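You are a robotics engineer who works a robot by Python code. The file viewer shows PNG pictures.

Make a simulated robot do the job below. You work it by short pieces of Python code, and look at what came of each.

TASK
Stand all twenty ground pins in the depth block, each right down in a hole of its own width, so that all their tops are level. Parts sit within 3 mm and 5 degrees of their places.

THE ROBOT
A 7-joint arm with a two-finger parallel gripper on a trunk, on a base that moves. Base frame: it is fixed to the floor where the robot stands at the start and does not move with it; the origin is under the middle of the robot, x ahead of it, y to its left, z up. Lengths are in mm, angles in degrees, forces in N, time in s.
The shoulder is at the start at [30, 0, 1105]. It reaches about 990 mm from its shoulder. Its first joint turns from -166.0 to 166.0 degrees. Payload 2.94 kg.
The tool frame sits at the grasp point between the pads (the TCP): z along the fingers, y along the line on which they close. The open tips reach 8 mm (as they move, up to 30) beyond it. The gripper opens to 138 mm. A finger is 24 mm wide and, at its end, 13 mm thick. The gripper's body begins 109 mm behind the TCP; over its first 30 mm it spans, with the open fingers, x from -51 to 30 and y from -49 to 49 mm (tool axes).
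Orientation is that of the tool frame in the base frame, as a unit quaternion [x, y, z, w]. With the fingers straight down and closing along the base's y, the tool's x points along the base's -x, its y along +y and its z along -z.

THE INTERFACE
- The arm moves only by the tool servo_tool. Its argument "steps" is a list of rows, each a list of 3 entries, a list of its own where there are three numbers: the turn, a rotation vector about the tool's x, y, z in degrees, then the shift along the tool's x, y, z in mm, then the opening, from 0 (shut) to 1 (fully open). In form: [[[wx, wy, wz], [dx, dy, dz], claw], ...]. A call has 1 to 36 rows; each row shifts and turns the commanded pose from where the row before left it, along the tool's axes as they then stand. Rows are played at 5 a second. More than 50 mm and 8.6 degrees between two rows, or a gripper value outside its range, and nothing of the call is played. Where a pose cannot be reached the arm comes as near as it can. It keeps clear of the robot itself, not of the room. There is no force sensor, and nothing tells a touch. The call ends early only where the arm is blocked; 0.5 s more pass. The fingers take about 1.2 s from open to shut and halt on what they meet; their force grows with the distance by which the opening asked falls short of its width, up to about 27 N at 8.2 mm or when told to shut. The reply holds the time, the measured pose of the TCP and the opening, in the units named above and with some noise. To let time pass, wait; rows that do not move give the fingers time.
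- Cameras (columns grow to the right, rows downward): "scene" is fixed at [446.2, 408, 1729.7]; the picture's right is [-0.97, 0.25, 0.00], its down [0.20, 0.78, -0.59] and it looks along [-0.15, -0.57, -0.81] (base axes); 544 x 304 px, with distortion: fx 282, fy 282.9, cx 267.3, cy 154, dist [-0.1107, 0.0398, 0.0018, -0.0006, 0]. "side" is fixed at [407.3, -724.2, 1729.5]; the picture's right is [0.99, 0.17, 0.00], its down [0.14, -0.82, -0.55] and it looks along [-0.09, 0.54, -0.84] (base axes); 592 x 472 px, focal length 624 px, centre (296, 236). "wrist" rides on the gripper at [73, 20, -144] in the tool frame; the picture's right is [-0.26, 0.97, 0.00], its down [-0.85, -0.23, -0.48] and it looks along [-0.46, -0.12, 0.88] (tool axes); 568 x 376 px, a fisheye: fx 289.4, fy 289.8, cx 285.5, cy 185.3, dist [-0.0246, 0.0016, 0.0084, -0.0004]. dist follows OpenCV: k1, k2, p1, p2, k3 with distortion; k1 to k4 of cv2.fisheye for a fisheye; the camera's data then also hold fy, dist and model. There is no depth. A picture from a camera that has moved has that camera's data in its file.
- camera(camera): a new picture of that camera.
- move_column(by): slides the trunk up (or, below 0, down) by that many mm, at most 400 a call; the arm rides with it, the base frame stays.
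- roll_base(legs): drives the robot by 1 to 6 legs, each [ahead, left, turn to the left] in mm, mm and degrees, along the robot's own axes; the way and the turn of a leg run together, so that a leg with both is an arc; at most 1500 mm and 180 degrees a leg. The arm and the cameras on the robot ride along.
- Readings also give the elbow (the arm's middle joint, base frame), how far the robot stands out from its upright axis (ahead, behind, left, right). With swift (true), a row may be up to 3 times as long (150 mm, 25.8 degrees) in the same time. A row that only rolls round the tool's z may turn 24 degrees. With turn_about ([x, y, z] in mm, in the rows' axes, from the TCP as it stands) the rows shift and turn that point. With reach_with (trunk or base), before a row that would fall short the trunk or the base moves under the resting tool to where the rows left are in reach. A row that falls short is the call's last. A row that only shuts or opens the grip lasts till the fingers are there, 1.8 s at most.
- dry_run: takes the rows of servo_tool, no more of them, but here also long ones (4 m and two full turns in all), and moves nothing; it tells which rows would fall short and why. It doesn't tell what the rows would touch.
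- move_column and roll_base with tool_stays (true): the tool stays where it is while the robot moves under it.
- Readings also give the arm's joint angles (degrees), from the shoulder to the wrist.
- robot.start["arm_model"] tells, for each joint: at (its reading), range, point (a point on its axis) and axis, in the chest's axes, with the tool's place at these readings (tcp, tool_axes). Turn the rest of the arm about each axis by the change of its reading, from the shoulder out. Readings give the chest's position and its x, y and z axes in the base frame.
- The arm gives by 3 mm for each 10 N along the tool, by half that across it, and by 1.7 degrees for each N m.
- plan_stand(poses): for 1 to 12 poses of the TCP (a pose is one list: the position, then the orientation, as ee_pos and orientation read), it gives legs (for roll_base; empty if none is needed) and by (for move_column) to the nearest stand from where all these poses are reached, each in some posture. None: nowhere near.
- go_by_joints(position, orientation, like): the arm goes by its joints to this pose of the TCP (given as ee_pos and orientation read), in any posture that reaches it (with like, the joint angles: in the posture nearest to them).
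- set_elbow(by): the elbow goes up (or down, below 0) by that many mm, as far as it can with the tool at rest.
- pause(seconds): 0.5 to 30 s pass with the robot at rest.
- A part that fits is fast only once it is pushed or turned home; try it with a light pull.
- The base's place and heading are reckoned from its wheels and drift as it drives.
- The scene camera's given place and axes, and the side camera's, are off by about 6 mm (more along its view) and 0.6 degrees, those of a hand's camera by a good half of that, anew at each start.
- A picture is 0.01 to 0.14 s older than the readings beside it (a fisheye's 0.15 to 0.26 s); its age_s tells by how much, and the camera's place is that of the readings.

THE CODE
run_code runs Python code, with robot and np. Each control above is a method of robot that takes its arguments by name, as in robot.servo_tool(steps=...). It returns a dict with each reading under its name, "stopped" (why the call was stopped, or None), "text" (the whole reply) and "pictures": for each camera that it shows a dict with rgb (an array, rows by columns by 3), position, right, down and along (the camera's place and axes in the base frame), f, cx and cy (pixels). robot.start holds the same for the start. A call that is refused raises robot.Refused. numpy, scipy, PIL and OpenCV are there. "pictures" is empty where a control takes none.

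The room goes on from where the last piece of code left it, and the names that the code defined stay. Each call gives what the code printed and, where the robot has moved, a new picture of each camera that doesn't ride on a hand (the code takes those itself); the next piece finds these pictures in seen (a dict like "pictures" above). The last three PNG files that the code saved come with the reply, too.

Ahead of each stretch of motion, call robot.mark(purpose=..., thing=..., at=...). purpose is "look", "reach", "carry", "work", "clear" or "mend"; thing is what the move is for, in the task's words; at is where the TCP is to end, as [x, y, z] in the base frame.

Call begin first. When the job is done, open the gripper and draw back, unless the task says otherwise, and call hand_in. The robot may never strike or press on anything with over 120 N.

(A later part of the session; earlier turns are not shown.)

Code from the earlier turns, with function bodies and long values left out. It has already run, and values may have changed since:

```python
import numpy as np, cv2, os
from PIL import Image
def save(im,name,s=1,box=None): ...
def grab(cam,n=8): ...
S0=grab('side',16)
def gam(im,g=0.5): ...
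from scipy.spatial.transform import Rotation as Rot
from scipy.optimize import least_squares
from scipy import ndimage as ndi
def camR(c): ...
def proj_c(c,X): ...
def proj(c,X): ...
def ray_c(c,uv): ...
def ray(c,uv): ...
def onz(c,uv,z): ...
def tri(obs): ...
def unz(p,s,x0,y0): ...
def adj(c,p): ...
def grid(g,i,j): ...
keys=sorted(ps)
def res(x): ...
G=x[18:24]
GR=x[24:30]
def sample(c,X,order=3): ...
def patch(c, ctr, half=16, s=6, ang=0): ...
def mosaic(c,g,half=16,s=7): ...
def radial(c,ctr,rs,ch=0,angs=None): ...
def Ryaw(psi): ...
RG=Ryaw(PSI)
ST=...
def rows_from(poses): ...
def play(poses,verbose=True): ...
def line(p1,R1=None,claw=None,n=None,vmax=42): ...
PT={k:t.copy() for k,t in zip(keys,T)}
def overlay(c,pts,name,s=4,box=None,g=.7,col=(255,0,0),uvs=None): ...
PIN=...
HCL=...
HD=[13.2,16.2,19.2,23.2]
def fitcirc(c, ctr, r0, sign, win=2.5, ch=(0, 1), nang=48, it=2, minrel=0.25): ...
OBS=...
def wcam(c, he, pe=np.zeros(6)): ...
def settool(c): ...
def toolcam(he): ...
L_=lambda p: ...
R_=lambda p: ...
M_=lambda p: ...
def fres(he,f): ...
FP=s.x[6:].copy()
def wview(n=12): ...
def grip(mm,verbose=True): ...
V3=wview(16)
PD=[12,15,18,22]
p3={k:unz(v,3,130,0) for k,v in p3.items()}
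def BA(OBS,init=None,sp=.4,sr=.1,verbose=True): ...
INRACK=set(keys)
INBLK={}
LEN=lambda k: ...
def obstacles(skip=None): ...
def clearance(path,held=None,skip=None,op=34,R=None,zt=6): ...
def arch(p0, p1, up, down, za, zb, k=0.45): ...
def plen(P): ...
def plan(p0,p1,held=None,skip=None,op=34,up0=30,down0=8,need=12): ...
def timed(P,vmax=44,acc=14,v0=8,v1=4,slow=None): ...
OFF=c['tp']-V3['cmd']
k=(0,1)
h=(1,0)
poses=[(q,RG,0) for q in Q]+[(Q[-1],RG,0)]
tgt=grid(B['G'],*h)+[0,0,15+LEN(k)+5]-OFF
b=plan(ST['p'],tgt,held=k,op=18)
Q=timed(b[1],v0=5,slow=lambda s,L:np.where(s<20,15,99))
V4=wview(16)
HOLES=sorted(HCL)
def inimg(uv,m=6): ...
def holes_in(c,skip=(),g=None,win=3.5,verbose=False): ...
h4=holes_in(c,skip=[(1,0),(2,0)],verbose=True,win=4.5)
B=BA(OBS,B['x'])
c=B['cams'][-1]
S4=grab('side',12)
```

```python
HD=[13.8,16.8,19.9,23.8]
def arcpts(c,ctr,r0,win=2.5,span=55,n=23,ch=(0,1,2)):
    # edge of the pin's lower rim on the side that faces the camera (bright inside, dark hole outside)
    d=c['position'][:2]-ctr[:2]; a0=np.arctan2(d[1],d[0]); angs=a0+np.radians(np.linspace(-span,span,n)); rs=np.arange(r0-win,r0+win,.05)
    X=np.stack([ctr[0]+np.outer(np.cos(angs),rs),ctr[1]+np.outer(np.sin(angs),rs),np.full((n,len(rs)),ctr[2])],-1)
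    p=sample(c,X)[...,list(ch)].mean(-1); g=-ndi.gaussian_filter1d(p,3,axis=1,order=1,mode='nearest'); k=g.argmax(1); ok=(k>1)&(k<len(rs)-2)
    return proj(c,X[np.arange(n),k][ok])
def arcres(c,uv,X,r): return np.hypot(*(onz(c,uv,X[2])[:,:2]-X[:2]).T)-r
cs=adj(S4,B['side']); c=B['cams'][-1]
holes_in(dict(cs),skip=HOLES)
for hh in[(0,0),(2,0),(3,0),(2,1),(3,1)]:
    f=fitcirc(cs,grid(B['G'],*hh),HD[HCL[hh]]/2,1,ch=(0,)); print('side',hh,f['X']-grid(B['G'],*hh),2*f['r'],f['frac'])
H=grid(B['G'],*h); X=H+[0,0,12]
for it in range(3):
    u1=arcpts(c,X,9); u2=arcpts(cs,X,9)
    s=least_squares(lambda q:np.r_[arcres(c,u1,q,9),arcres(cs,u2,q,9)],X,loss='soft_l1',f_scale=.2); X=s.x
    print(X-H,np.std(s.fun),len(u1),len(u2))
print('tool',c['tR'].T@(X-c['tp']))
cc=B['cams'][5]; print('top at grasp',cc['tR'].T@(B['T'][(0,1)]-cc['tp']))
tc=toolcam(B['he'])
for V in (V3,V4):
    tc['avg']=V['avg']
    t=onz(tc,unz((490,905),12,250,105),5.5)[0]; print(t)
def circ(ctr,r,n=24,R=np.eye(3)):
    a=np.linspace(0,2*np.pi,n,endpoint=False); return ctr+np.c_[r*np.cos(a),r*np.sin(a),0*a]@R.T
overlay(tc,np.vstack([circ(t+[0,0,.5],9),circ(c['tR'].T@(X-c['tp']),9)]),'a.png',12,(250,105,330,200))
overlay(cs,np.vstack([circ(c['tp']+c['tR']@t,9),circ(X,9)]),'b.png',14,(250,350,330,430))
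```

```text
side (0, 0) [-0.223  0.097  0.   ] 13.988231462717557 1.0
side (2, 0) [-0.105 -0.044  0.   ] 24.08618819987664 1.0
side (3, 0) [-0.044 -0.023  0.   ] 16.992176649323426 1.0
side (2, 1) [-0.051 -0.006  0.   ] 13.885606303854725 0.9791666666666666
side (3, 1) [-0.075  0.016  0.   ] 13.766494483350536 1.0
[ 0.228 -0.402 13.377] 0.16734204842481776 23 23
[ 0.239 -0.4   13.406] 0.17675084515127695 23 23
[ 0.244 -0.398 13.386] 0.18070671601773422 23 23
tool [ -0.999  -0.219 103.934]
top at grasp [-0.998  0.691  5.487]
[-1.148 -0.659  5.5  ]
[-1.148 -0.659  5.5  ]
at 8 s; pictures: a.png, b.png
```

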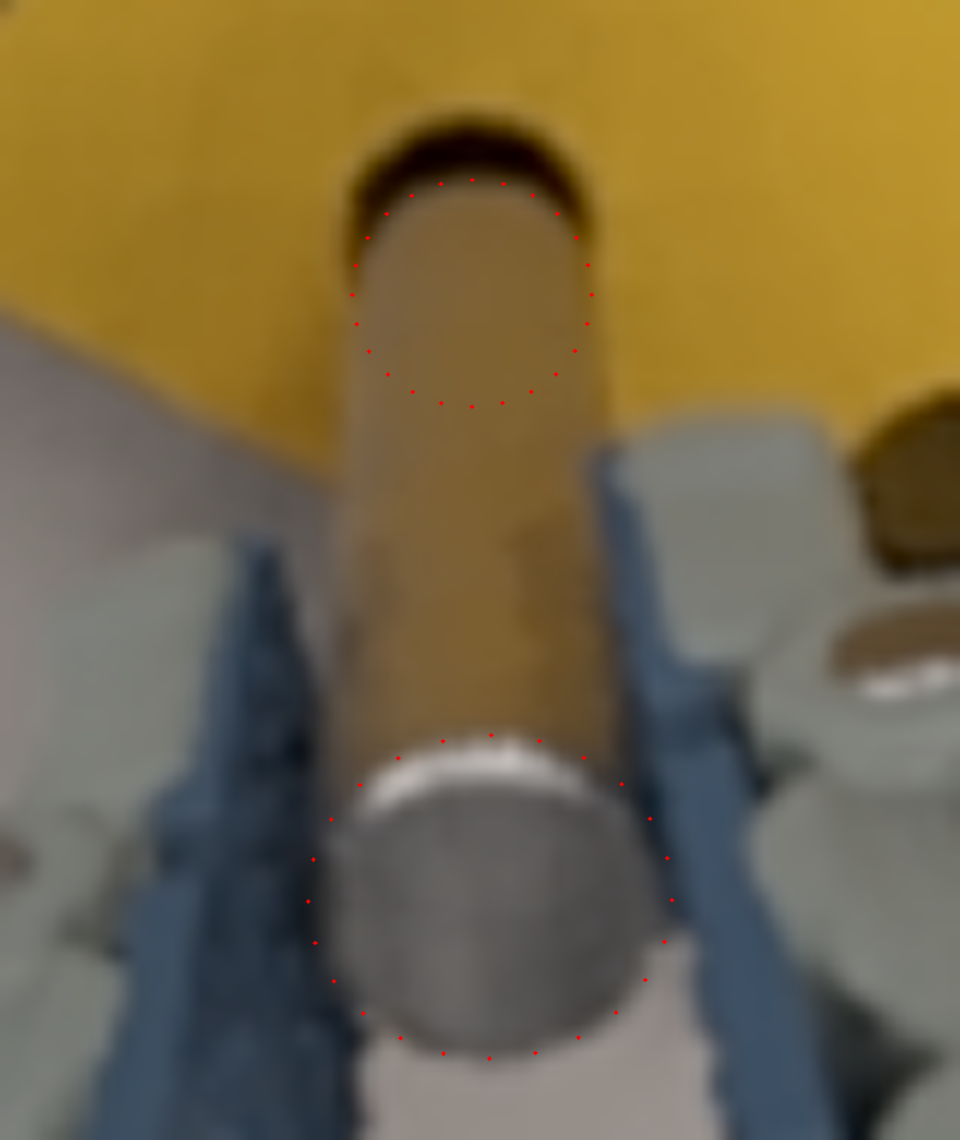

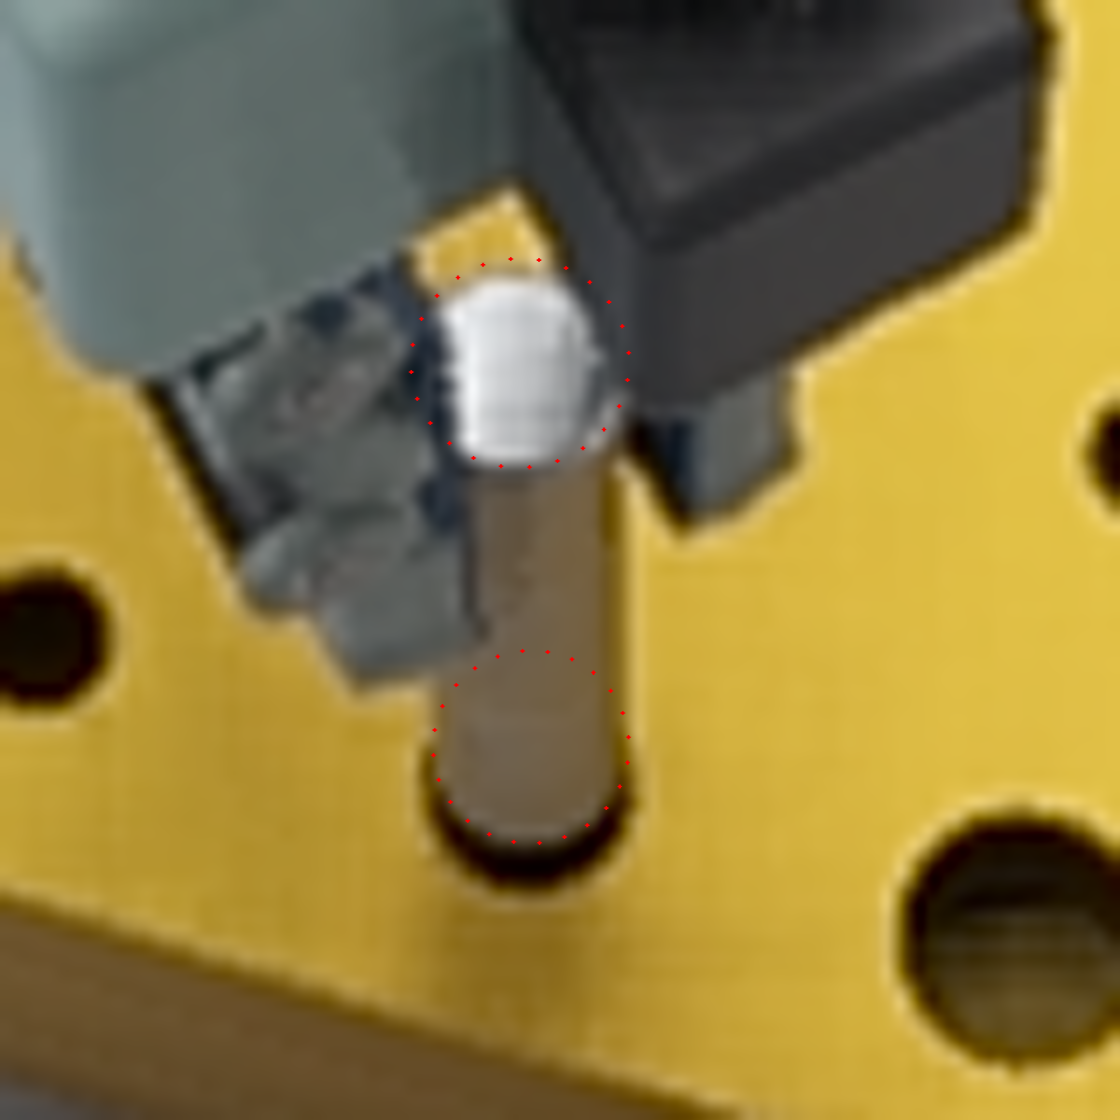

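```python
def depthscore(c,h,g=None,ds=np.arange(14,62,1.)):
    g=B['G'] if g is None else g; H=grid(g,*h); R=HD[HCL[h]]/2+.1; s=4; half=R
    u=(np.arange(int(2*half*s))+.5)/s-half; xx,yy=np.meshgrid(u,u); X=np.stack([H[0]+xx,H[1]+yy,np.full_like(xx,H[2])],-1)
    C=c['position']; mmpx=np.linalg.norm(C-H)/c['f']; m=np.hypot(xx,yy)<R-1.3*mmpx
    uv=proj(c,X.reshape(-1,3)); m&=((uv[:,1]>1)&(uv[:,0]>1)).reshape(m.shape)
    if m.sum()<30: return None
    I=sample(c,X); I=I[...,1]+I[...,2]; v=(X[...,:2]-C[:2])/(C[2]-H[2]); out=[]
    rr=(xx**2+yy**2)[m]/R**2
    for d in ds:
        f=R-np.hypot(xx+v[...,0]*d,yy+v[...,1]*d); f=.5+.5*np.tanh(f/(.8*mmpx))
        A=np.c_[f[m],np.ones(m.sum()),rr**3]; co,*_=np.linalg.lstsq(A,I[m],rcond=None)
        out.append((np.mean((A@co-I[m])**2) if co[0]>0 else I[m].var(),co[0],f[m].mean()))
    out=np.array(out); k=out[:,0].argmin(); ang=np.degrees(np.arctan(np.hypot(*(H-C)[:2])/(C[2]-H[2])))
    return dict(d=ds[k],gain=1-out[k,0]/I[m].var(),con=out[k,1],frac=out[k,2],ang=ang,maxd=2*R/np.tan(np.radians(ang)))
def depths(c,hs_=None):
    for h in (hs_ or HOLES):
        if h in INBLK: continue
        r=depthscore(c,h)
        if r: print(h,'cl',HCL[h],' '.join(f'{a}={b:.2f}' for a,b in r.items()))
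depths(adj(S0,B['side'])); print(); depths(B['cams'][-1])
```

```text
(0, 0) cl 0 d=19.00 gain=0.29 con=0.79 frac=0.46 ang=19.17 maxd=40.28
(0, 1) cl 1 d=23.00 gain=0.93 con=53.54 frac=0.35 ang=21.88 maxd=42.34
(0, 2) cl 2 d=14.00 gain=0.03 con=0.92 frac=0.68 ang=24.56 maxd=43.99
(0, 3) cl 3 d=52.00 gain=0.05 con=11956.24 frac=0.00 ang=27.17 maxd=46.75
(0, 4) cl 3 d=61.00 gain=0.10 con=7521403349.40 frac=0.00 ang=29.70 maxd=42.07
(1, 0) cl 2 d=48.00 gain=0.73 con=35.97 frac=0.10 ang=17.95 maxd=62.03
(1, 1) cl 3 d=33.00 gain=0.96 con=59.34 frac=0.37 ang=20.87 maxd=62.94
(1, 2) cl 0 d=61.00 gain=0.25 con=1366748319228.94 frac=0.00 ang=23.71 maxd=31.87
(1, 3) cl 2 d=22.00 gain=0.16 con=1.04 frac=0.35 ang=26.46 maxd=40.39
(1, 4) cl 3 d=14.00 gain=0.00 con=-1.38 frac=0.66 ang=29.09 maxd=43.13
(2, 0) cl 3 d=26.00 gain=0.86 con=73.08 frac=0.63 ang=17.24 maxd=77.33
(2, 1) cl 0 d=23.00 gain=0.84 con=20.09 frac=0.27 ang=20.29 maxd=37.86
(2, 2) cl 2 d=24.00 gain=0.89 con=53.03 frac=0.39 ang=23.23 maxd=46.82
(2, 3) cl 2 d=25.00 gain=0.09 con=1.82 frac=0.27 ang=26.05 maxd=41.11
(2, 4) cl 0 d=50.00 gain=0.03 con=785535731593.50 frac=0.00 ang=28.75 maxd=25.52
(3, 0) cl 1 d=40.00 gain=0.69 con=21.29 frac=0.14 ang=17.12 maxd=55.20
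(3, 1) cl 0 d=23.00 gain=0.63 con=8.18 frac=0.27 ang=20.19 maxd=38.07
(3, 2) cl 1 d=31.00 gain=0.75 con=28.62 frac=0.08 ang=23.15 maxd=39.76
(3, 3) cl 1 d=14.00 gain=0.00 con=-1.82 frac=0.57 ang=25.98 maxd=34.88
(3, 4) cl 1 d=14.00 gain=0.00 con=-3.22 frac=0.49 ang=28.69 maxd=31.07

(0, 0) cl 0 d=39.00 gain=0.39 con=6.81 frac=0.17 ang=14.29 maxd=54.98
(0, 1) cl 1 d=31.00 gain=0.68 con=3.36 frac=0.85 ang=4.24 maxd=229.30
(0, 2) cl 2 d=61.00 gain=0.12 con=2.45 frac=0.54 ang=6.48 maxd=177.09
(1, 0) cl 2 d=14.00 gain=0.00 con=-68.07 frac=0.78 ang=16.74 maxd=66.81
(1, 1) cl 3 d=31.00 gain=0.23 con=9.22 frac=0.71 ang=10.01 maxd=135.91
(1, 2) cl 0 d=27.00 gain=0.15 con=3.96 frac=0.56 ang=11.11 maxd=71.28
(1, 3) cl 2 d=33.00 gain=0.94 con=42.23 frac=0.46 ang=18.56 maxd=59.88
(2, 0) cl 3 d=14.00 gain=0.00 con=-57.82 frac=0.72 ang=23.16 maxd=56.11
(2, 1) cl 0 d=24.00 gain=0.80 con=26.39 frac=0.28 ang=19.37 maxd=39.82
(2, 2) cl 2 d=24.00 gain=0.85 con=41.81 frac=0.48 ang=19.90 maxd=55.54
(2, 3) cl 2 d=41.00 gain=0.44 con=9.31 frac=0.03 ang=24.36 maxd=44.38
(3, 0) cl 1 d=49.00 gain=0.21 con=0.00 frac=0.00 ang=30.32 maxd=29.07
(3, 1) cl 0 d=46.00 gain=0.39 con=0.00 frac=0.00 ang=28.00 maxd=26.33
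(3, 2) cl 1 d=51.00 gain=0.28 con=441206145238.69 frac=0.00 ang=28.31 maxd=31.56
(3, 3) cl 1 d=46.00 gain=0.18 con=0.00 frac=0.00 ang=31.11 maxd=28.17
(3, 4) cl 1 d=40.00 gain=0.14 con=0.00 frac=0.00 ang=35.40 maxd=23.92
at 8 s; pictures: none, as the robot has not moved
```

```python
def descend(dxy,gap,depth,claw=0):
    # first rows: shift sideways while closing the gap; slow through the mouth; then to the floor
    p=ST['p'].copy(); zs=[]; z=0
    zs=[gap*.4,gap*.8,gap+2,gap+7]; rest=depth-7; n=max(2,int(np.ceil((rest-3)/12)))
    t=np.arange(1,n+1)/n; zs+=list(gap+7+(rest-3)*(.6*t+.4*(3*t**2-2*t**3)))+[gap+depth]
    w=[.8,1]+[1]*(len(zs)-2)
    return [(p+np.r_[np.array(dxy)*a,-z],RG,claw) for z,a in zip(zs,w)]
robot.mark(purpose='carry',thing='ground pin',at=[float(a) for a in grid(B['G'],*h)+[0,0,56]])
r=play(descend([-.2,.25],12,48.3))
V5=wview(12); c5=wcam(V5,B['he']); h5=holes_in(c5,skip=[(1,0),(2,0)],verbose=True)
save(gam(V5['avg'],.7),'a.png',4,(160,0,460,280))
```

```text
t 10.4 n 9 pos [ 358.2 -469.6  978. ] err [-1.022  0.299 -1.174] rot [-0.208  0.357  0.095] open 18.2 stopped None
  implied-cmd [-0.112  0.249 -0.817] [-0.241  0.478  0.027]
(0, 0) [-0.55  2.13  0.  ] 13.84 0.18 0.94
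(0, 1) [-0.341  1.736  0.   ] 17.1 0.07 1.0
(1, 1) [-0.961  1.846  0.   ] 23.77 0.13 0.85
(1, 2) [-0.948  1.32   0.   ] 14.11 0.08 0.98
(2, 1) [-1.505  2.036  0.   ] 13.85 0.13 0.83
(2, 2) [-1.677  1.49   0.   ] 19.7 0.14 0.88
(2, 3) [-1.612  0.92   0.   ] 19.8 0.12 0.81
(3, 0) [-1.849  2.924  0.   ] 16.45 0.14 0.73
(3, 1) [-2.453  2.409  0.   ] 12.91 0.25 0.81
(3, 2) [-2.181  1.732  0.   ] 16.7 0.12 0.75
(3, 3) [-2.449  1.157  0.   ] 16.57 0.11 0.77
(3, 4) [-2.552  0.436  0.   ] 16.72 0.13 0.71
at 10 s; pictures: scene, side, a.png
```

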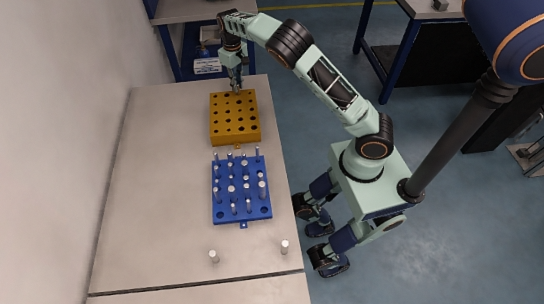

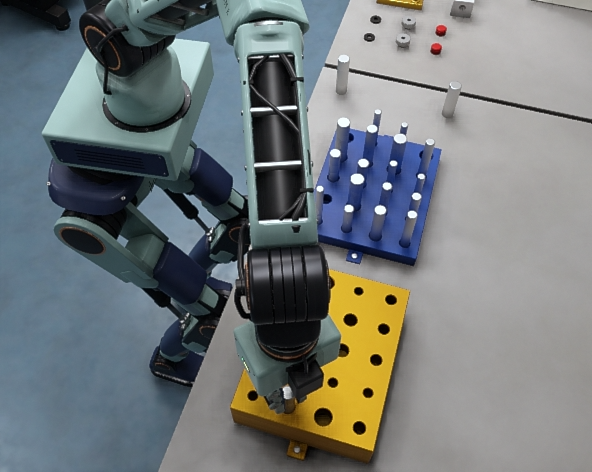

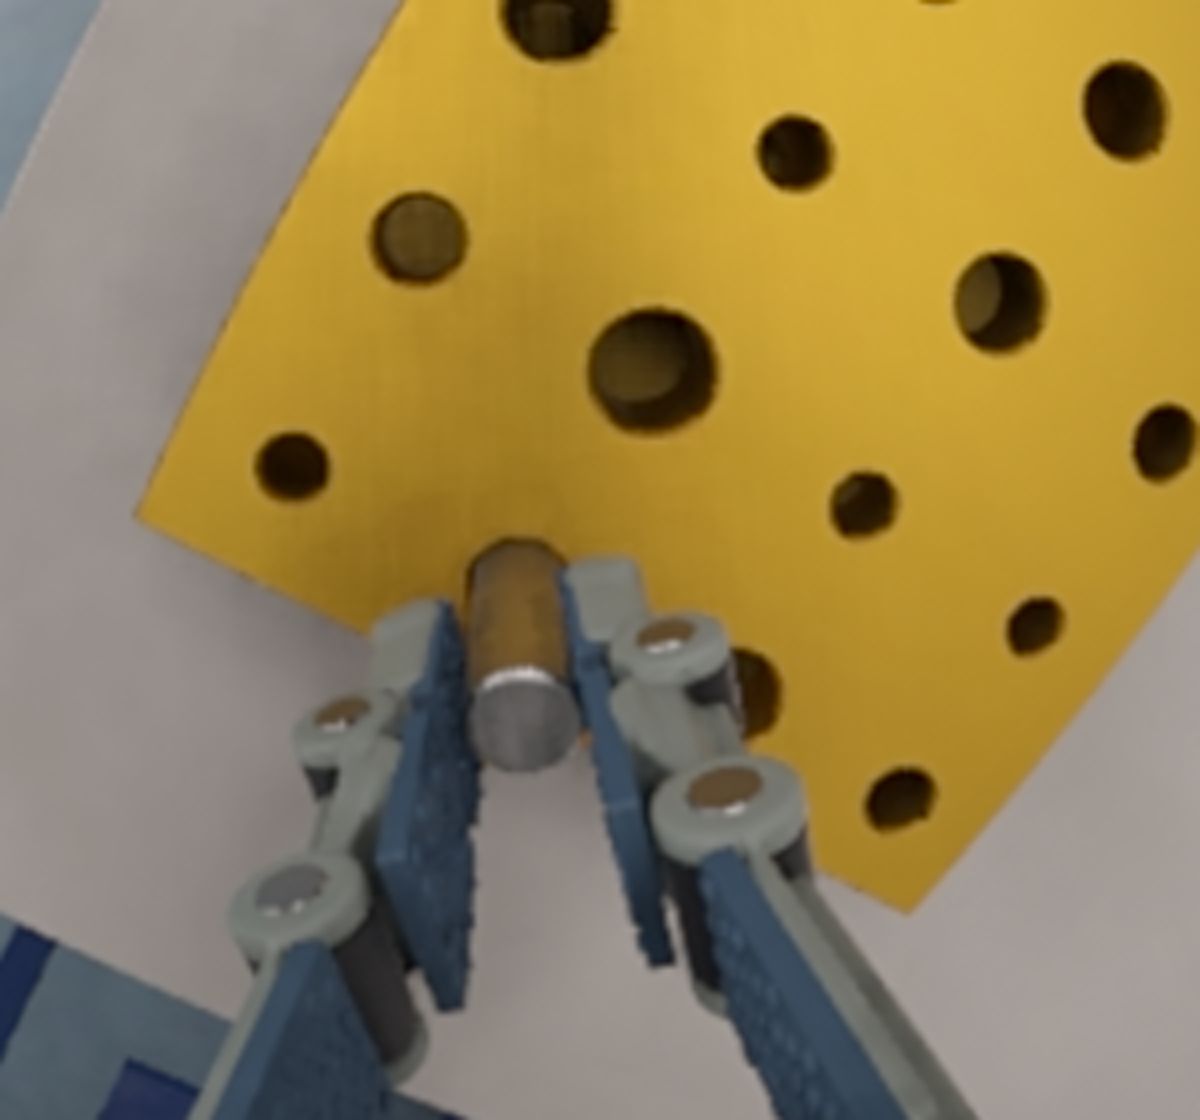

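```python
def pnp(V,hobs,pobs=None,sp=2.,sr=.3,sg=.15):
    Xs=[grid(B['G'],*h) for h in hobs]; uv=list(hobs.values())
    if pobs: Xs+=[p[0] for p in pobs]; uv+=[p[1] for p in pobs]
    Xs=np.array(Xs); uv=np.array(uv)
    s=least_squares(lambda pe:np.r_[((proj(wcam(V,B['he'],pe),Xs)-uv)/sg).ravel(),pe[:3]/sp,pe[3:]/sr],np.zeros(6),loss='soft_l1')
    c=wcam(V,B['he'],s.x); c['pe']=s.x; c['rms']=np.sqrt(np.mean(s.fun[:-6]**2))*sg; c['n']=len(Xs); return c
def locate(V,skip=()):
    c=wcam(V,B['he']); out={}
    for h in HOLES:
        if h in skip or h in INBLK: continue
        X=grid(B['G'],*h)
        if not inimg(proj(c,X)[0],12): continue
        f=fitcirc(c,X,HD[HCL[h]]/2,1,win=4.5,it=3,ch=(0,))
        if f and f['frac']>.7 and abs(2*f['r']-HD[HCL[h]])<1.3: out[h]=f['uv']
    c=pnp(V,out); o2=holes_in(c,skip,win=2)
    if len(o2)>=3: c=pnp(V,o2); out=o2
    c['h']=out
    print('  located n',c['n'],'rms',round(c['rms'],2),'true-cmd',c['tp']-V['cmd'],np.degrees(Rot.from_matrix(c['tR']@V['cmdR'].T).as_rotvec()))
    return c
c4=locate(V4,[(1,0),(2,0)]); c5=locate(V5,[(1,0),(2,0)])
for c in(c4,c5): print(c['tp']+c['tR']@[-1.1,-.4,5.5]-H, c['tp']+c['tR']@[-1,-.2,103.5]-H)
S5=grab('side',8); cs=adj(S5,B['side'])
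overlay(cs,circ(c5['tp']+c5['tR']@t,9),'a.png',14,(250,360,330,440))
depths(c5,[(0,0),(0,1),(0,2),(1,1),(1,2),(2,1)])
print(ST['last']['text'])
```

```text
located n 11 rms 0.09 true-cmd [-0.723 -1.028 -0.843] [-0.221 -0.074  0.043]
  located n 5 rms 0.1 true-cmd [ 0.187 -1.435  1.152] [-0.155  0.233  0.026]
[ -0.019  -0.166 112.024] [ 0.206 -0.343 14.025]
[ 0.662 -0.318 53.717] [  0.36   -0.381 -44.283]
(0, 0) cl 0 d=14.00 gain=0.00 con=-2.01 frac=0.62 ang=18.21 maxd=42.56
(0, 1) cl 1 d=25.00 gain=0.79 con=23.38 frac=0.81 ang=5.63 maxd=172.41
(0, 2) cl 2 d=61.00 gain=0.06 con=5.13 frac=0.76 ang=8.24 maxd=138.71
(1, 1) cl 3 d=32.00 gain=0.19 con=10.04 frac=0.60 ang=12.52 maxd=108.04
(1, 2) cl 0 d=30.00 gain=0.30 con=3.20 frac=0.36 ang=13.83 maxd=56.86
(2, 1) cl 0 d=23.00 gain=0.51 con=12.08 frac=0.15 ang=24.03 maxd=31.41
time: 10.4
ee_pos: [358.2, -469.6, 978.0]
orientation: [0.439, 0.898, -0.003, -0.002]
opening: 18.2
joint angles: [27.7, 44.3, -44.8, 78.9, 31.2, 69.5, -22.9]
elbow: [257.3, -147.5, 1344.0]
joints allow a turn about the tool's z of: [210.0, -200.0]
trunk travel left (down, up): [-325.0, 129.0]
robot x, y, heading: [0.7, 3.0, -0.0]
stands out: [416.0, 283.0, 283.0, 522.0]
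chest position: [0.5, -0.9, 1103.3]
chest axes: [[1.0, -0.0001, 0.0001], [0.0001, 1.0, 0.0002], [-0.0001, -0.0002, 1.0]]
at 10 s; pictures: a.png
```

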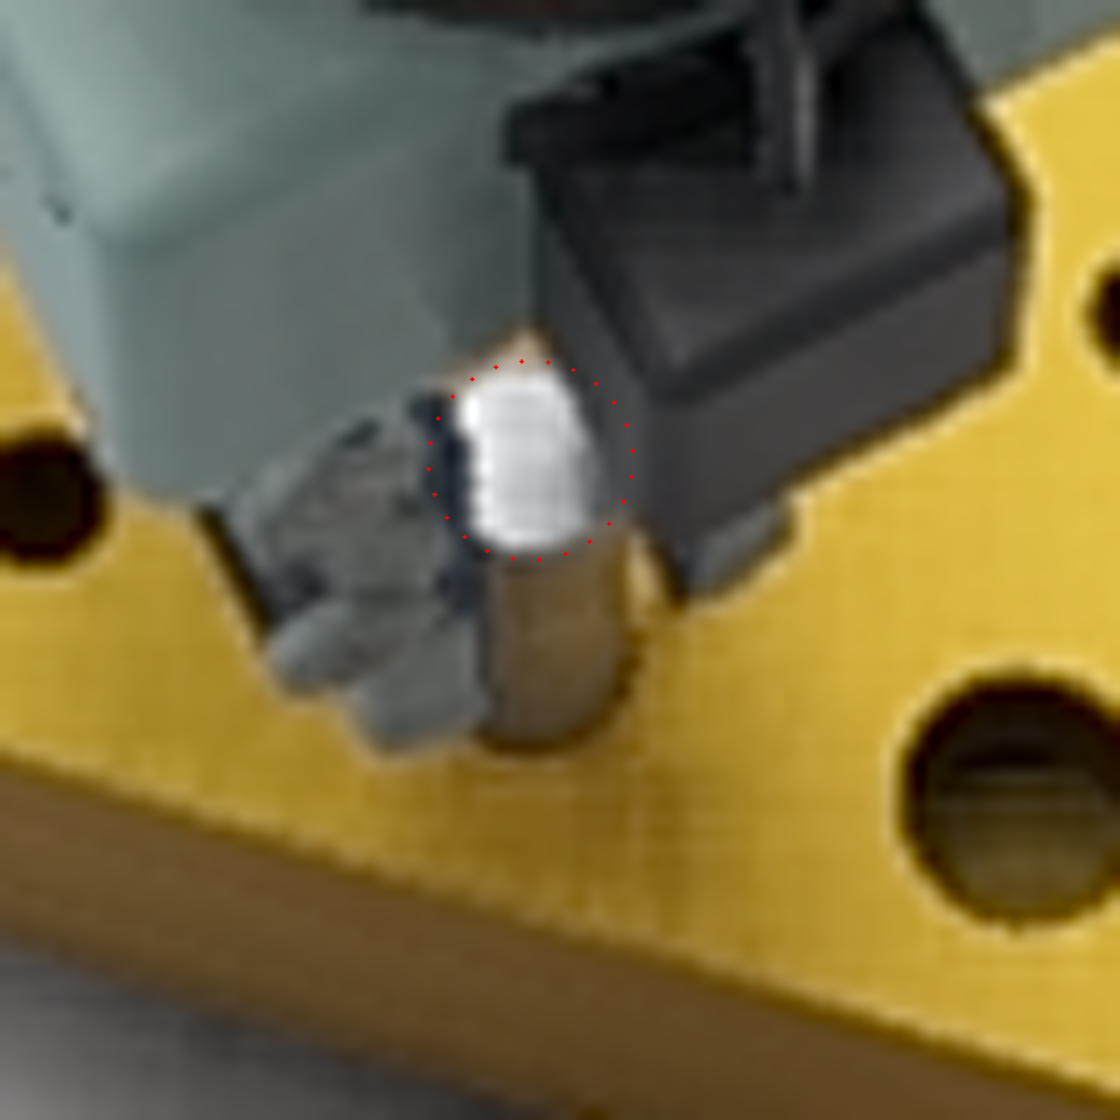

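```python
LEN=lambda k:75+8*PIN[k][1]
DEP=lambda l:24+8*l
INBLK[(1,0)]=(0,1)
OFFR=B['cams'][5]['tp']-V3['cmd']; print(OFFR)
PINOF={v:k for k,v in PIN.items()}
def fetch(k,extra=16,release=None):
    op=PD[PIN[k][0]]+extra; tgt=B['T'][k]+[0,0,5.5]+RG@[0,.4,0]-OFFR
    op0=ST['claw']*138
    if release is not None:
        op0=release
    b=plan(ST['p'],tgt,op=max(op,op0),up0=30,down0=30,need=12); Q=timed(b[1],v0=8,v1=3,slow=lambda s,L:np.where(L-s<30,20,99))
    z0=ST['p'].copy(); poses=[]
    for q in Q:
        a=np.clip((np.linalg.norm((q-z0)[:2])-10)/80,0,1); poses.append((q,RG,(op0+(op-op0)*a)/138))
    d=robot.dry_run(steps=rows_from(poses))['text']
    if 'every row is in reach' not in d: print(d); raise Exception('reach')
    if release is not None:
        robot.mark(purpose='clear',thing='ground pin',at=[float(a) for a in ST['p']]); grip(release,False)
        if release_hook: release_hook()
    robot.mark(purpose='reach',thing='ground pin',at=[float(a) for a in tgt])
    print('fetch',k,'len',round(b[0]),'clear',round(b[2],1),b[3]); return play(poses)
release_hook=None
def hook():
    global VR
    VR=wview(8)
release_hook=hook
k=PINOF[(3,0)]; print(k,B['T'][k])
r=fetch(k,extra=20,release=31)
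V6=wview(12)
cr=locate(VR,[(1,0),(2,0)])
overlay(cr,circ(H+[0,0,52],9),'b.png',6,(220,100,360,220))
overlay(wcam(V6,B['he']),circ(B['T'][k],11),'a.png',4,(160,0,460,280))
```

```text
[-0.16  -1.076 -1.989]
(3, 4) [555.822 155.714 930.49 ]
  implied-cmd [ 1.283 -0.315  0.694] [ 0.115  0.184 -0.089]
fetch (3, 4) len 757 clear 12.7 (np.float64(30.0), 30, np.float64(40.0), 25)
t 15.9 n 22 pos [558.1 158.  936.5] err [ 1.802  0.964 -1.479] rot [ 0.05   0.103 -0.008] open 42.0 stopped None
  implied-cmd [ 1.74   0.147 -0.258] [-0.04   0.056  0.085]
  located n 8 rms 0.13 true-cmd [ 0.957 -0.785 -0.921] [-0.073  0.066 -0.   ]
at 16 s; pictures: scene, side, b.png, a.png
```

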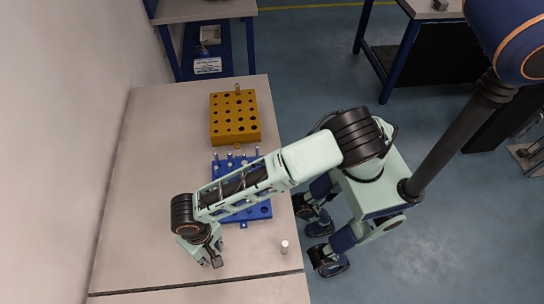

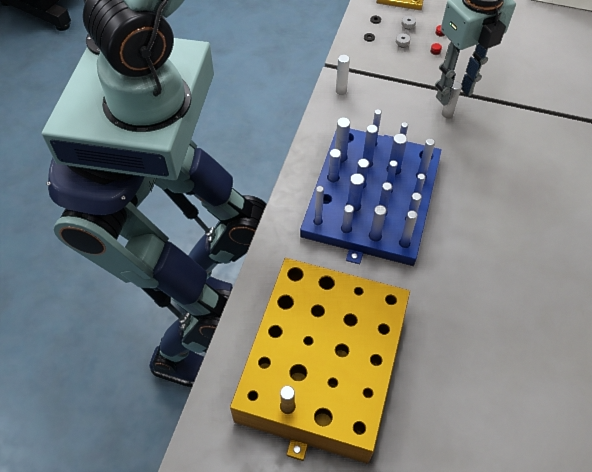

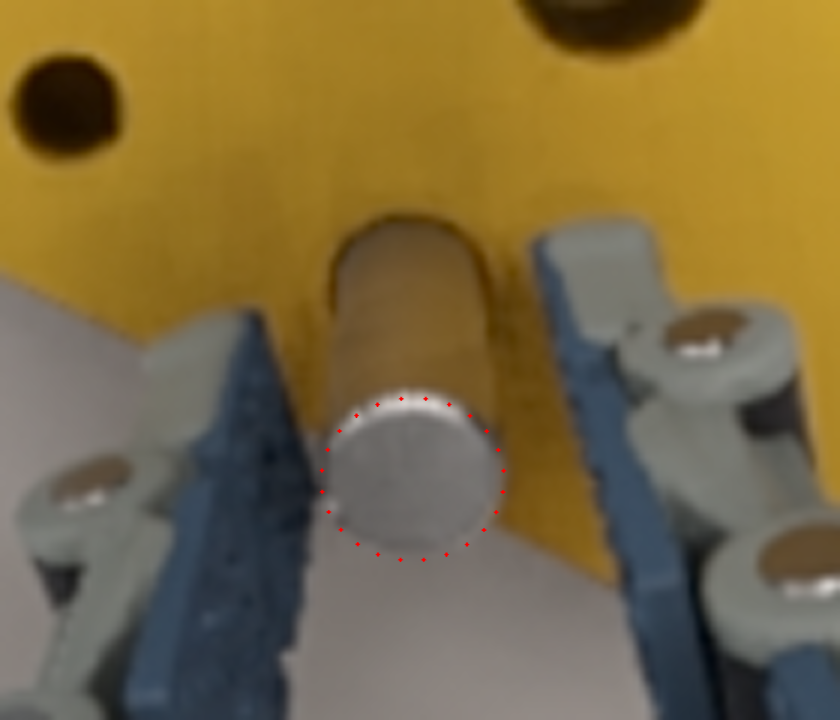

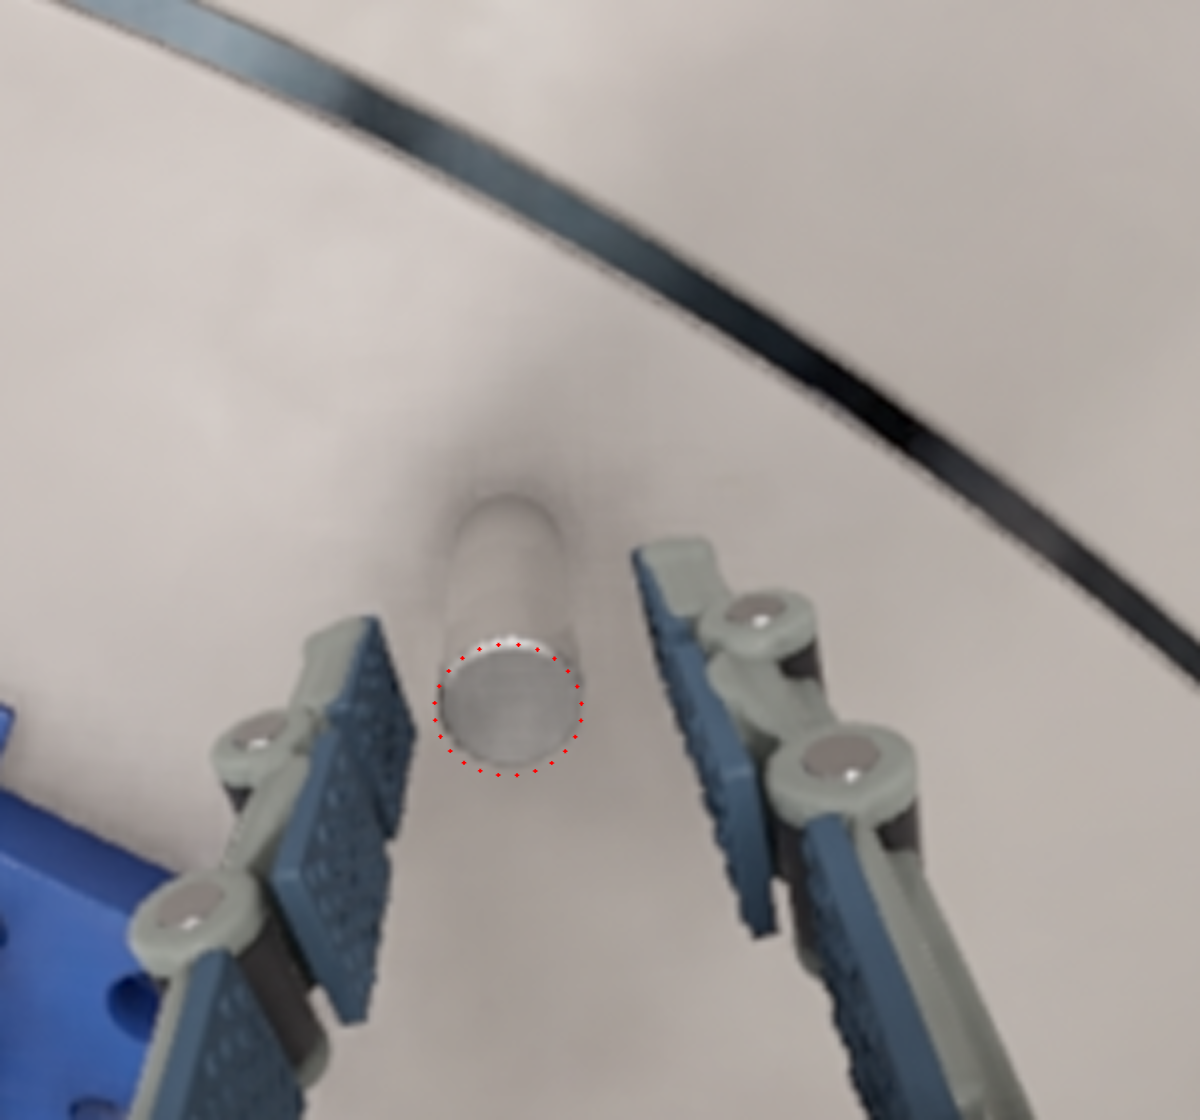

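```python
def pintop_tool(V,k,z,guess=(0,0),win=3.):
    # circle of the pin's top in tool axes, at tool depth z
    tc=toolcam(B['he']); tc['avg']=V['avg']; r0=PD[PIN[k][0]]/2; ctr=np.r_[guess,z].astype(float)
    angs=np.linspace(0,2*np.pi,72,endpoint=False); best=None
    # coarse search on the edge strength round the circle
    im=cv2.GaussianBlur(V['avg'],(0,0),.7); gx=cv2.Sobel(im,cv2.CV_32F,1,0); gy=cv2.Sobel(im,cv2.CV_32F,0,1)
    def score(x,y):
        P_=np.c_[x+(r0-.25)*np.cos(angs),y+(r0-.25)*np.sin(angs),np.full(72,z+.5)]; uv=proj(tc,P_); n=uv-uv.mean(0); n/=np.linalg.norm(n,axis=1)[:,None]
        g=[ndi.map_coordinates(gx[...,c],[uv[:,1],uv[:,0]],order=1)*n[:,0]+ndi.map_coordinates(gy[...,c],[uv[:,1],uv[:,0]],order=1)*n[:,1] for c in range(3)]
        g=np.array(g); front=np.cos(angs-.22)>.5
        m=np.where(front,np.maximum(-g.mean(0),0),np.linalg.norm(g,axis=0)/1.73)
        return np.sqrt(m).mean()
    for st,w in((.5,win+2),(.1,.6)):
        c0=ctr[:2].copy(); sc=[(score(c0[0]+a,c0[1]+b),a,b) for a in np.arange(-w,w+.01,st) for b in np.arange(-w,w+.01,st)]
        s,a,b=max(sc); ctr[:2]=c0+[a,b]
    return ctr,tc
t6,tc=pintop_tool(V6,k,7.); print(t6, pintop_tool(V4,(0,1),5.5)[0])
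overlay(tc,circ(t6,11),'b.png',8,(240,110,340,210))
def close(dy=0,k=None):
    if abs(dy)>1.:
        p=ST['p']+RG@[0,dy,0]; play([(p,RG,(PD[PIN[k][0]]+12)/138),(p,RG,0)],True)
    else: grip(0)
if abs(t6[1]+2)<1.5:
    close(t6[1]+.4,k)
    V7=wview(12); t7,tc=pintop_tool(V7,k,6.); print(t7)
    overlay(tc,circ(t7,11),'a.png',8,(240,110,340,210))
```

```text
[ 1.2 -2.1  7. ] [-1.5 -0.8  5.5]
t 16.5 n 2 pos [555.6 156.8 937. ] err [ 0.645  0.806 -0.979] rot [ 0.052 -0.153 -0.008] open 22.1 stopped None
  implied-cmd [ 1.294 -0.171  0.541] [ 0.106 -0.095  0.03 ]
[ 1.  -0.8  6. ]
at 17 s; pictures: scene, side, b.png, a.png
```

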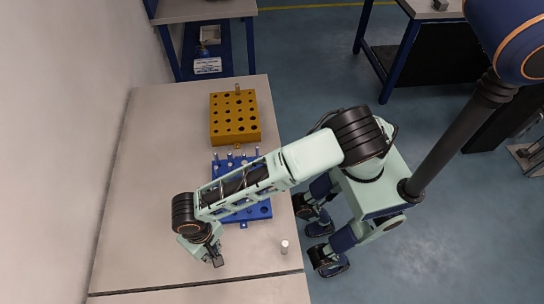

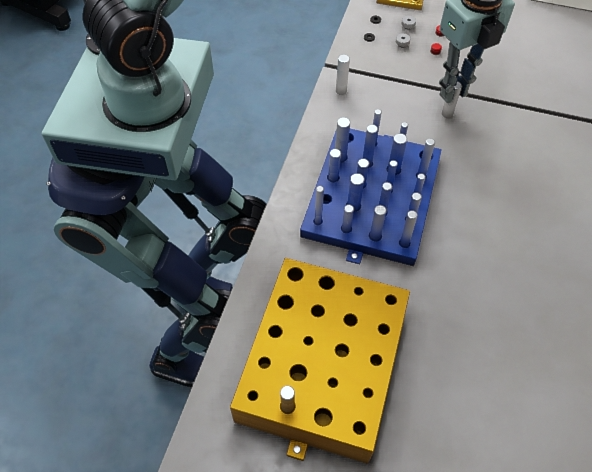

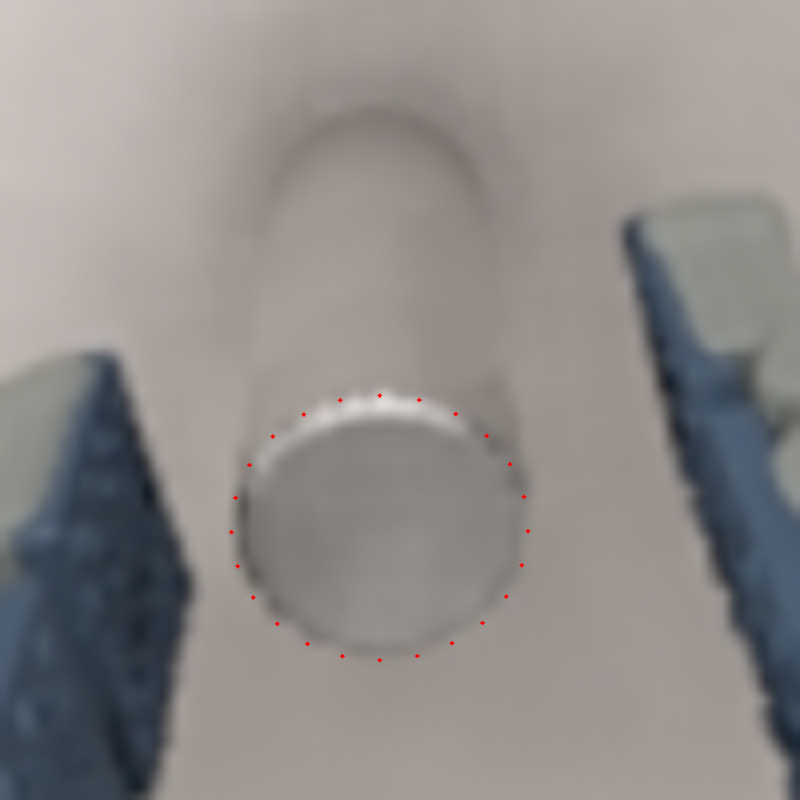

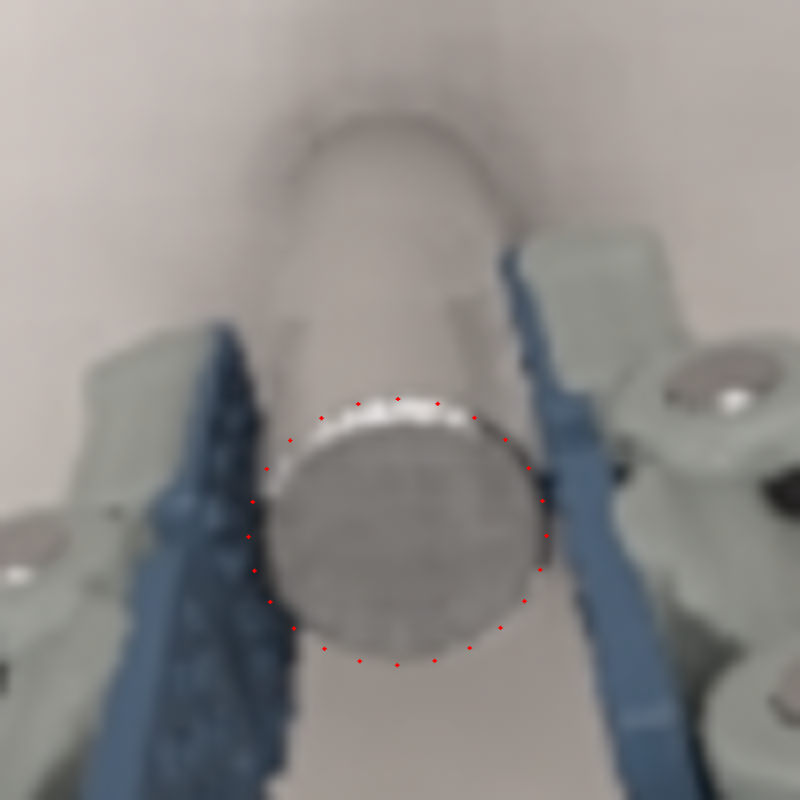

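```python
OFFB=np.array([-.3,-1.1,-2.3])
def carry(k,h,top,gap=12):
    tb=np.array([top[0]+.3,-.3,top[2]+LEN(k)])
    tgt=grid(B['G'],*h)+[0,0,gap]-RG@tb-OFFB
    b=plan(ST['p'],tgt,held=k,op=PD[PIN[k][0]],down0=8,need=13)
    Q=timed(b[1],v0=5,v1=2.5,slow=lambda s,L:np.where(s<20,15,99))
    poses=[(q,RG,0) for q in Q]
    d=robot.dry_run(steps=rows_from(poses))['text']
    if 'every row is in reach' not in d: print(d); raise Exception('reach')
    robot.mark(purpose='carry',thing='ground pin',at=[float(a) for a in grid(B['G'],*h)+[0,0,57]])
    print('carry',k,h,'len',round(b[0]),'clear',round(b[2],1),b[3]); r=play(poses+[poses[-1]]); INRACK.discard(k); return r
def hover(k,h,top,n=24):
    V=wview(n); c=locate(V,[h]); H=grid(B['G'],*h); r0=PD[PIN[k][0]]/2
    t,tc=pintop_tool(V,k,top[2],top[:2],win=1)
    zb=top[2]+LEN(k)-.8; X=c['tp']+c['tR']@[t[0]+.3,-.3,zb]
    for it in range(3):
        u=arcpts(c,X,r0,win=2.2 if it==0 else 1.5,span=50)
        s=least_squares(lambda q:arcres(c,u,np.r_[q,X[2]],r0),X[:2],loss='soft_l1',f_scale=.2); X[:2]=s.x
    f=fitcirc(c,H,HD[HCL[h]]/2,1,win=1.5,ch=(0,))
    print('  top',t,'bottom(tool)',c['tR'].T@(X-c['tp']),'n',len(u),'sd',round(np.std(s.fun),2),'\n  bottom-hole',X-H,'hole fit',None if f is None else f['X']-H)
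    S=grab('side',6); cs=adj(S,B['side']); X2=X.copy()
    u2=arcpts(cs,X,r0,span=50)
    if len(u2)>12:
        s2=least_squares(lambda q:np.r_[arcres(c,u,q,r0),arcres(cs,u2,q,r0)],X,loss='soft_l1',f_scale=.2); X2=s2.x
        print('  with side',X2-H,'sd',round(np.std(s2.fun),2),len(u2))
    def crop(c,pts,ctr,half,s):
        uv=proj(c,ctr)[0]; box=np.array([uv[0]-half,uv[1]-half,uv[0]+half,uv[1]+half]).astype(int)
        im=np.pad(gam(c['avg'],.7),((60,60),(60,60),(0,0)))[box[1]+60:box[1]+60+2*half,box[0]+60:box[0]+60+2*half]
        im=cv2.resize(im,None,fx=s,fy=s,interpolation=cv2.INTER_CUBIC)
        for p in proj(c,pts):
            p=((p-box[:2]+.5)*s-.5); cv2.circle(im,(int(round(p[0]*4)),int(round(p[1]*4))),5,(255,0,0),-1,cv2.LINE_AA,2)
        return im
    globals()['crop']=crop
    tw=c['tp']+c['tR']@t; pts=np.vstack([circ(X,r0),circ(tw,r0)])
    Image.fromarray(np.hstack([crop(c,pts,(X+tw)/2,48,6),crop(cs,pts,X+[0,0,20],32,9)])).save('a.png')
    return dict(V=V,c=c,X=X,X2=X2,H=H,t=t,cs=cs)
h=(2,0); top=np.array([1.0,-.8,6.])
r=carry(k,h,top); HV=hover(k,h,top)
depths(HV['c'],[(0,0),(2,1),(3,1),(1,2),(0,2),(1,3),(2,3),(3,2),(3,0)])
save(gam(mosaic(HV['c'],B['G'])*3,.6),'b.png')
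```

```text
carry (3, 4) (2, 0) len 782 clear 17.4 (np.float64(70.0), 60, np.float64(8.0), 40)
t 21.4 n 23 pos [ 406.9 -477.1 1012.1] err [-1.222  0.902 -4.311] rot [ 0.05   0.103 -0.008] open 22.1 stopped None
  implied-cmd [ 0.248  1.438 -2.492] [-0.102  0.01   0.1  ]
  located n 8 rms 0.09 true-cmd [-0.39  -0.132 -3.338] [-0.193 -0.093 -0.013]
  top [ 0.9 -0.4  6. ] bottom(tool) [ 0.756 -0.595 80.202] n 23 sd 0.12 
  bottom-hole [ 0.14   0.087 11.758] hole fit [ 0.024 -0.46   0.   ]
  with side [ 0.021  0.369 12.811] sd 0.13 23
(0, 0) cl 0 d=20.00 gain=0.37 con=1.24 frac=0.38 ang=19.92 maxd=38.63
(2, 1) cl 0 d=21.00 gain=0.17 con=3.80 frac=0.68 ang=10.82 maxd=73.26
(3, 1) cl 0 d=29.00 gain=0.52 con=7.31 frac=0.10 ang=21.04 maxd=36.39
(1, 2) cl 0 d=29.00 gain=0.34 con=7.96 frac=0.77 ang=7.26 maxd=109.88
(2, 3) cl 2 d=14.00 gain=0.00 con=-13.01 frac=0.91 ang=20.32 maxd=54.28
(3, 2) cl 1 d=32.00 gain=0.58 con=14.79 frac=0.14 ang=21.64 maxd=42.85
(3, 0) cl 1 d=57.00 gain=0.00 con=0.00 frac=0.00 ang=25.15 maxd=36.21
at 21 s; pictures: scene, side, a.png, b.png
```

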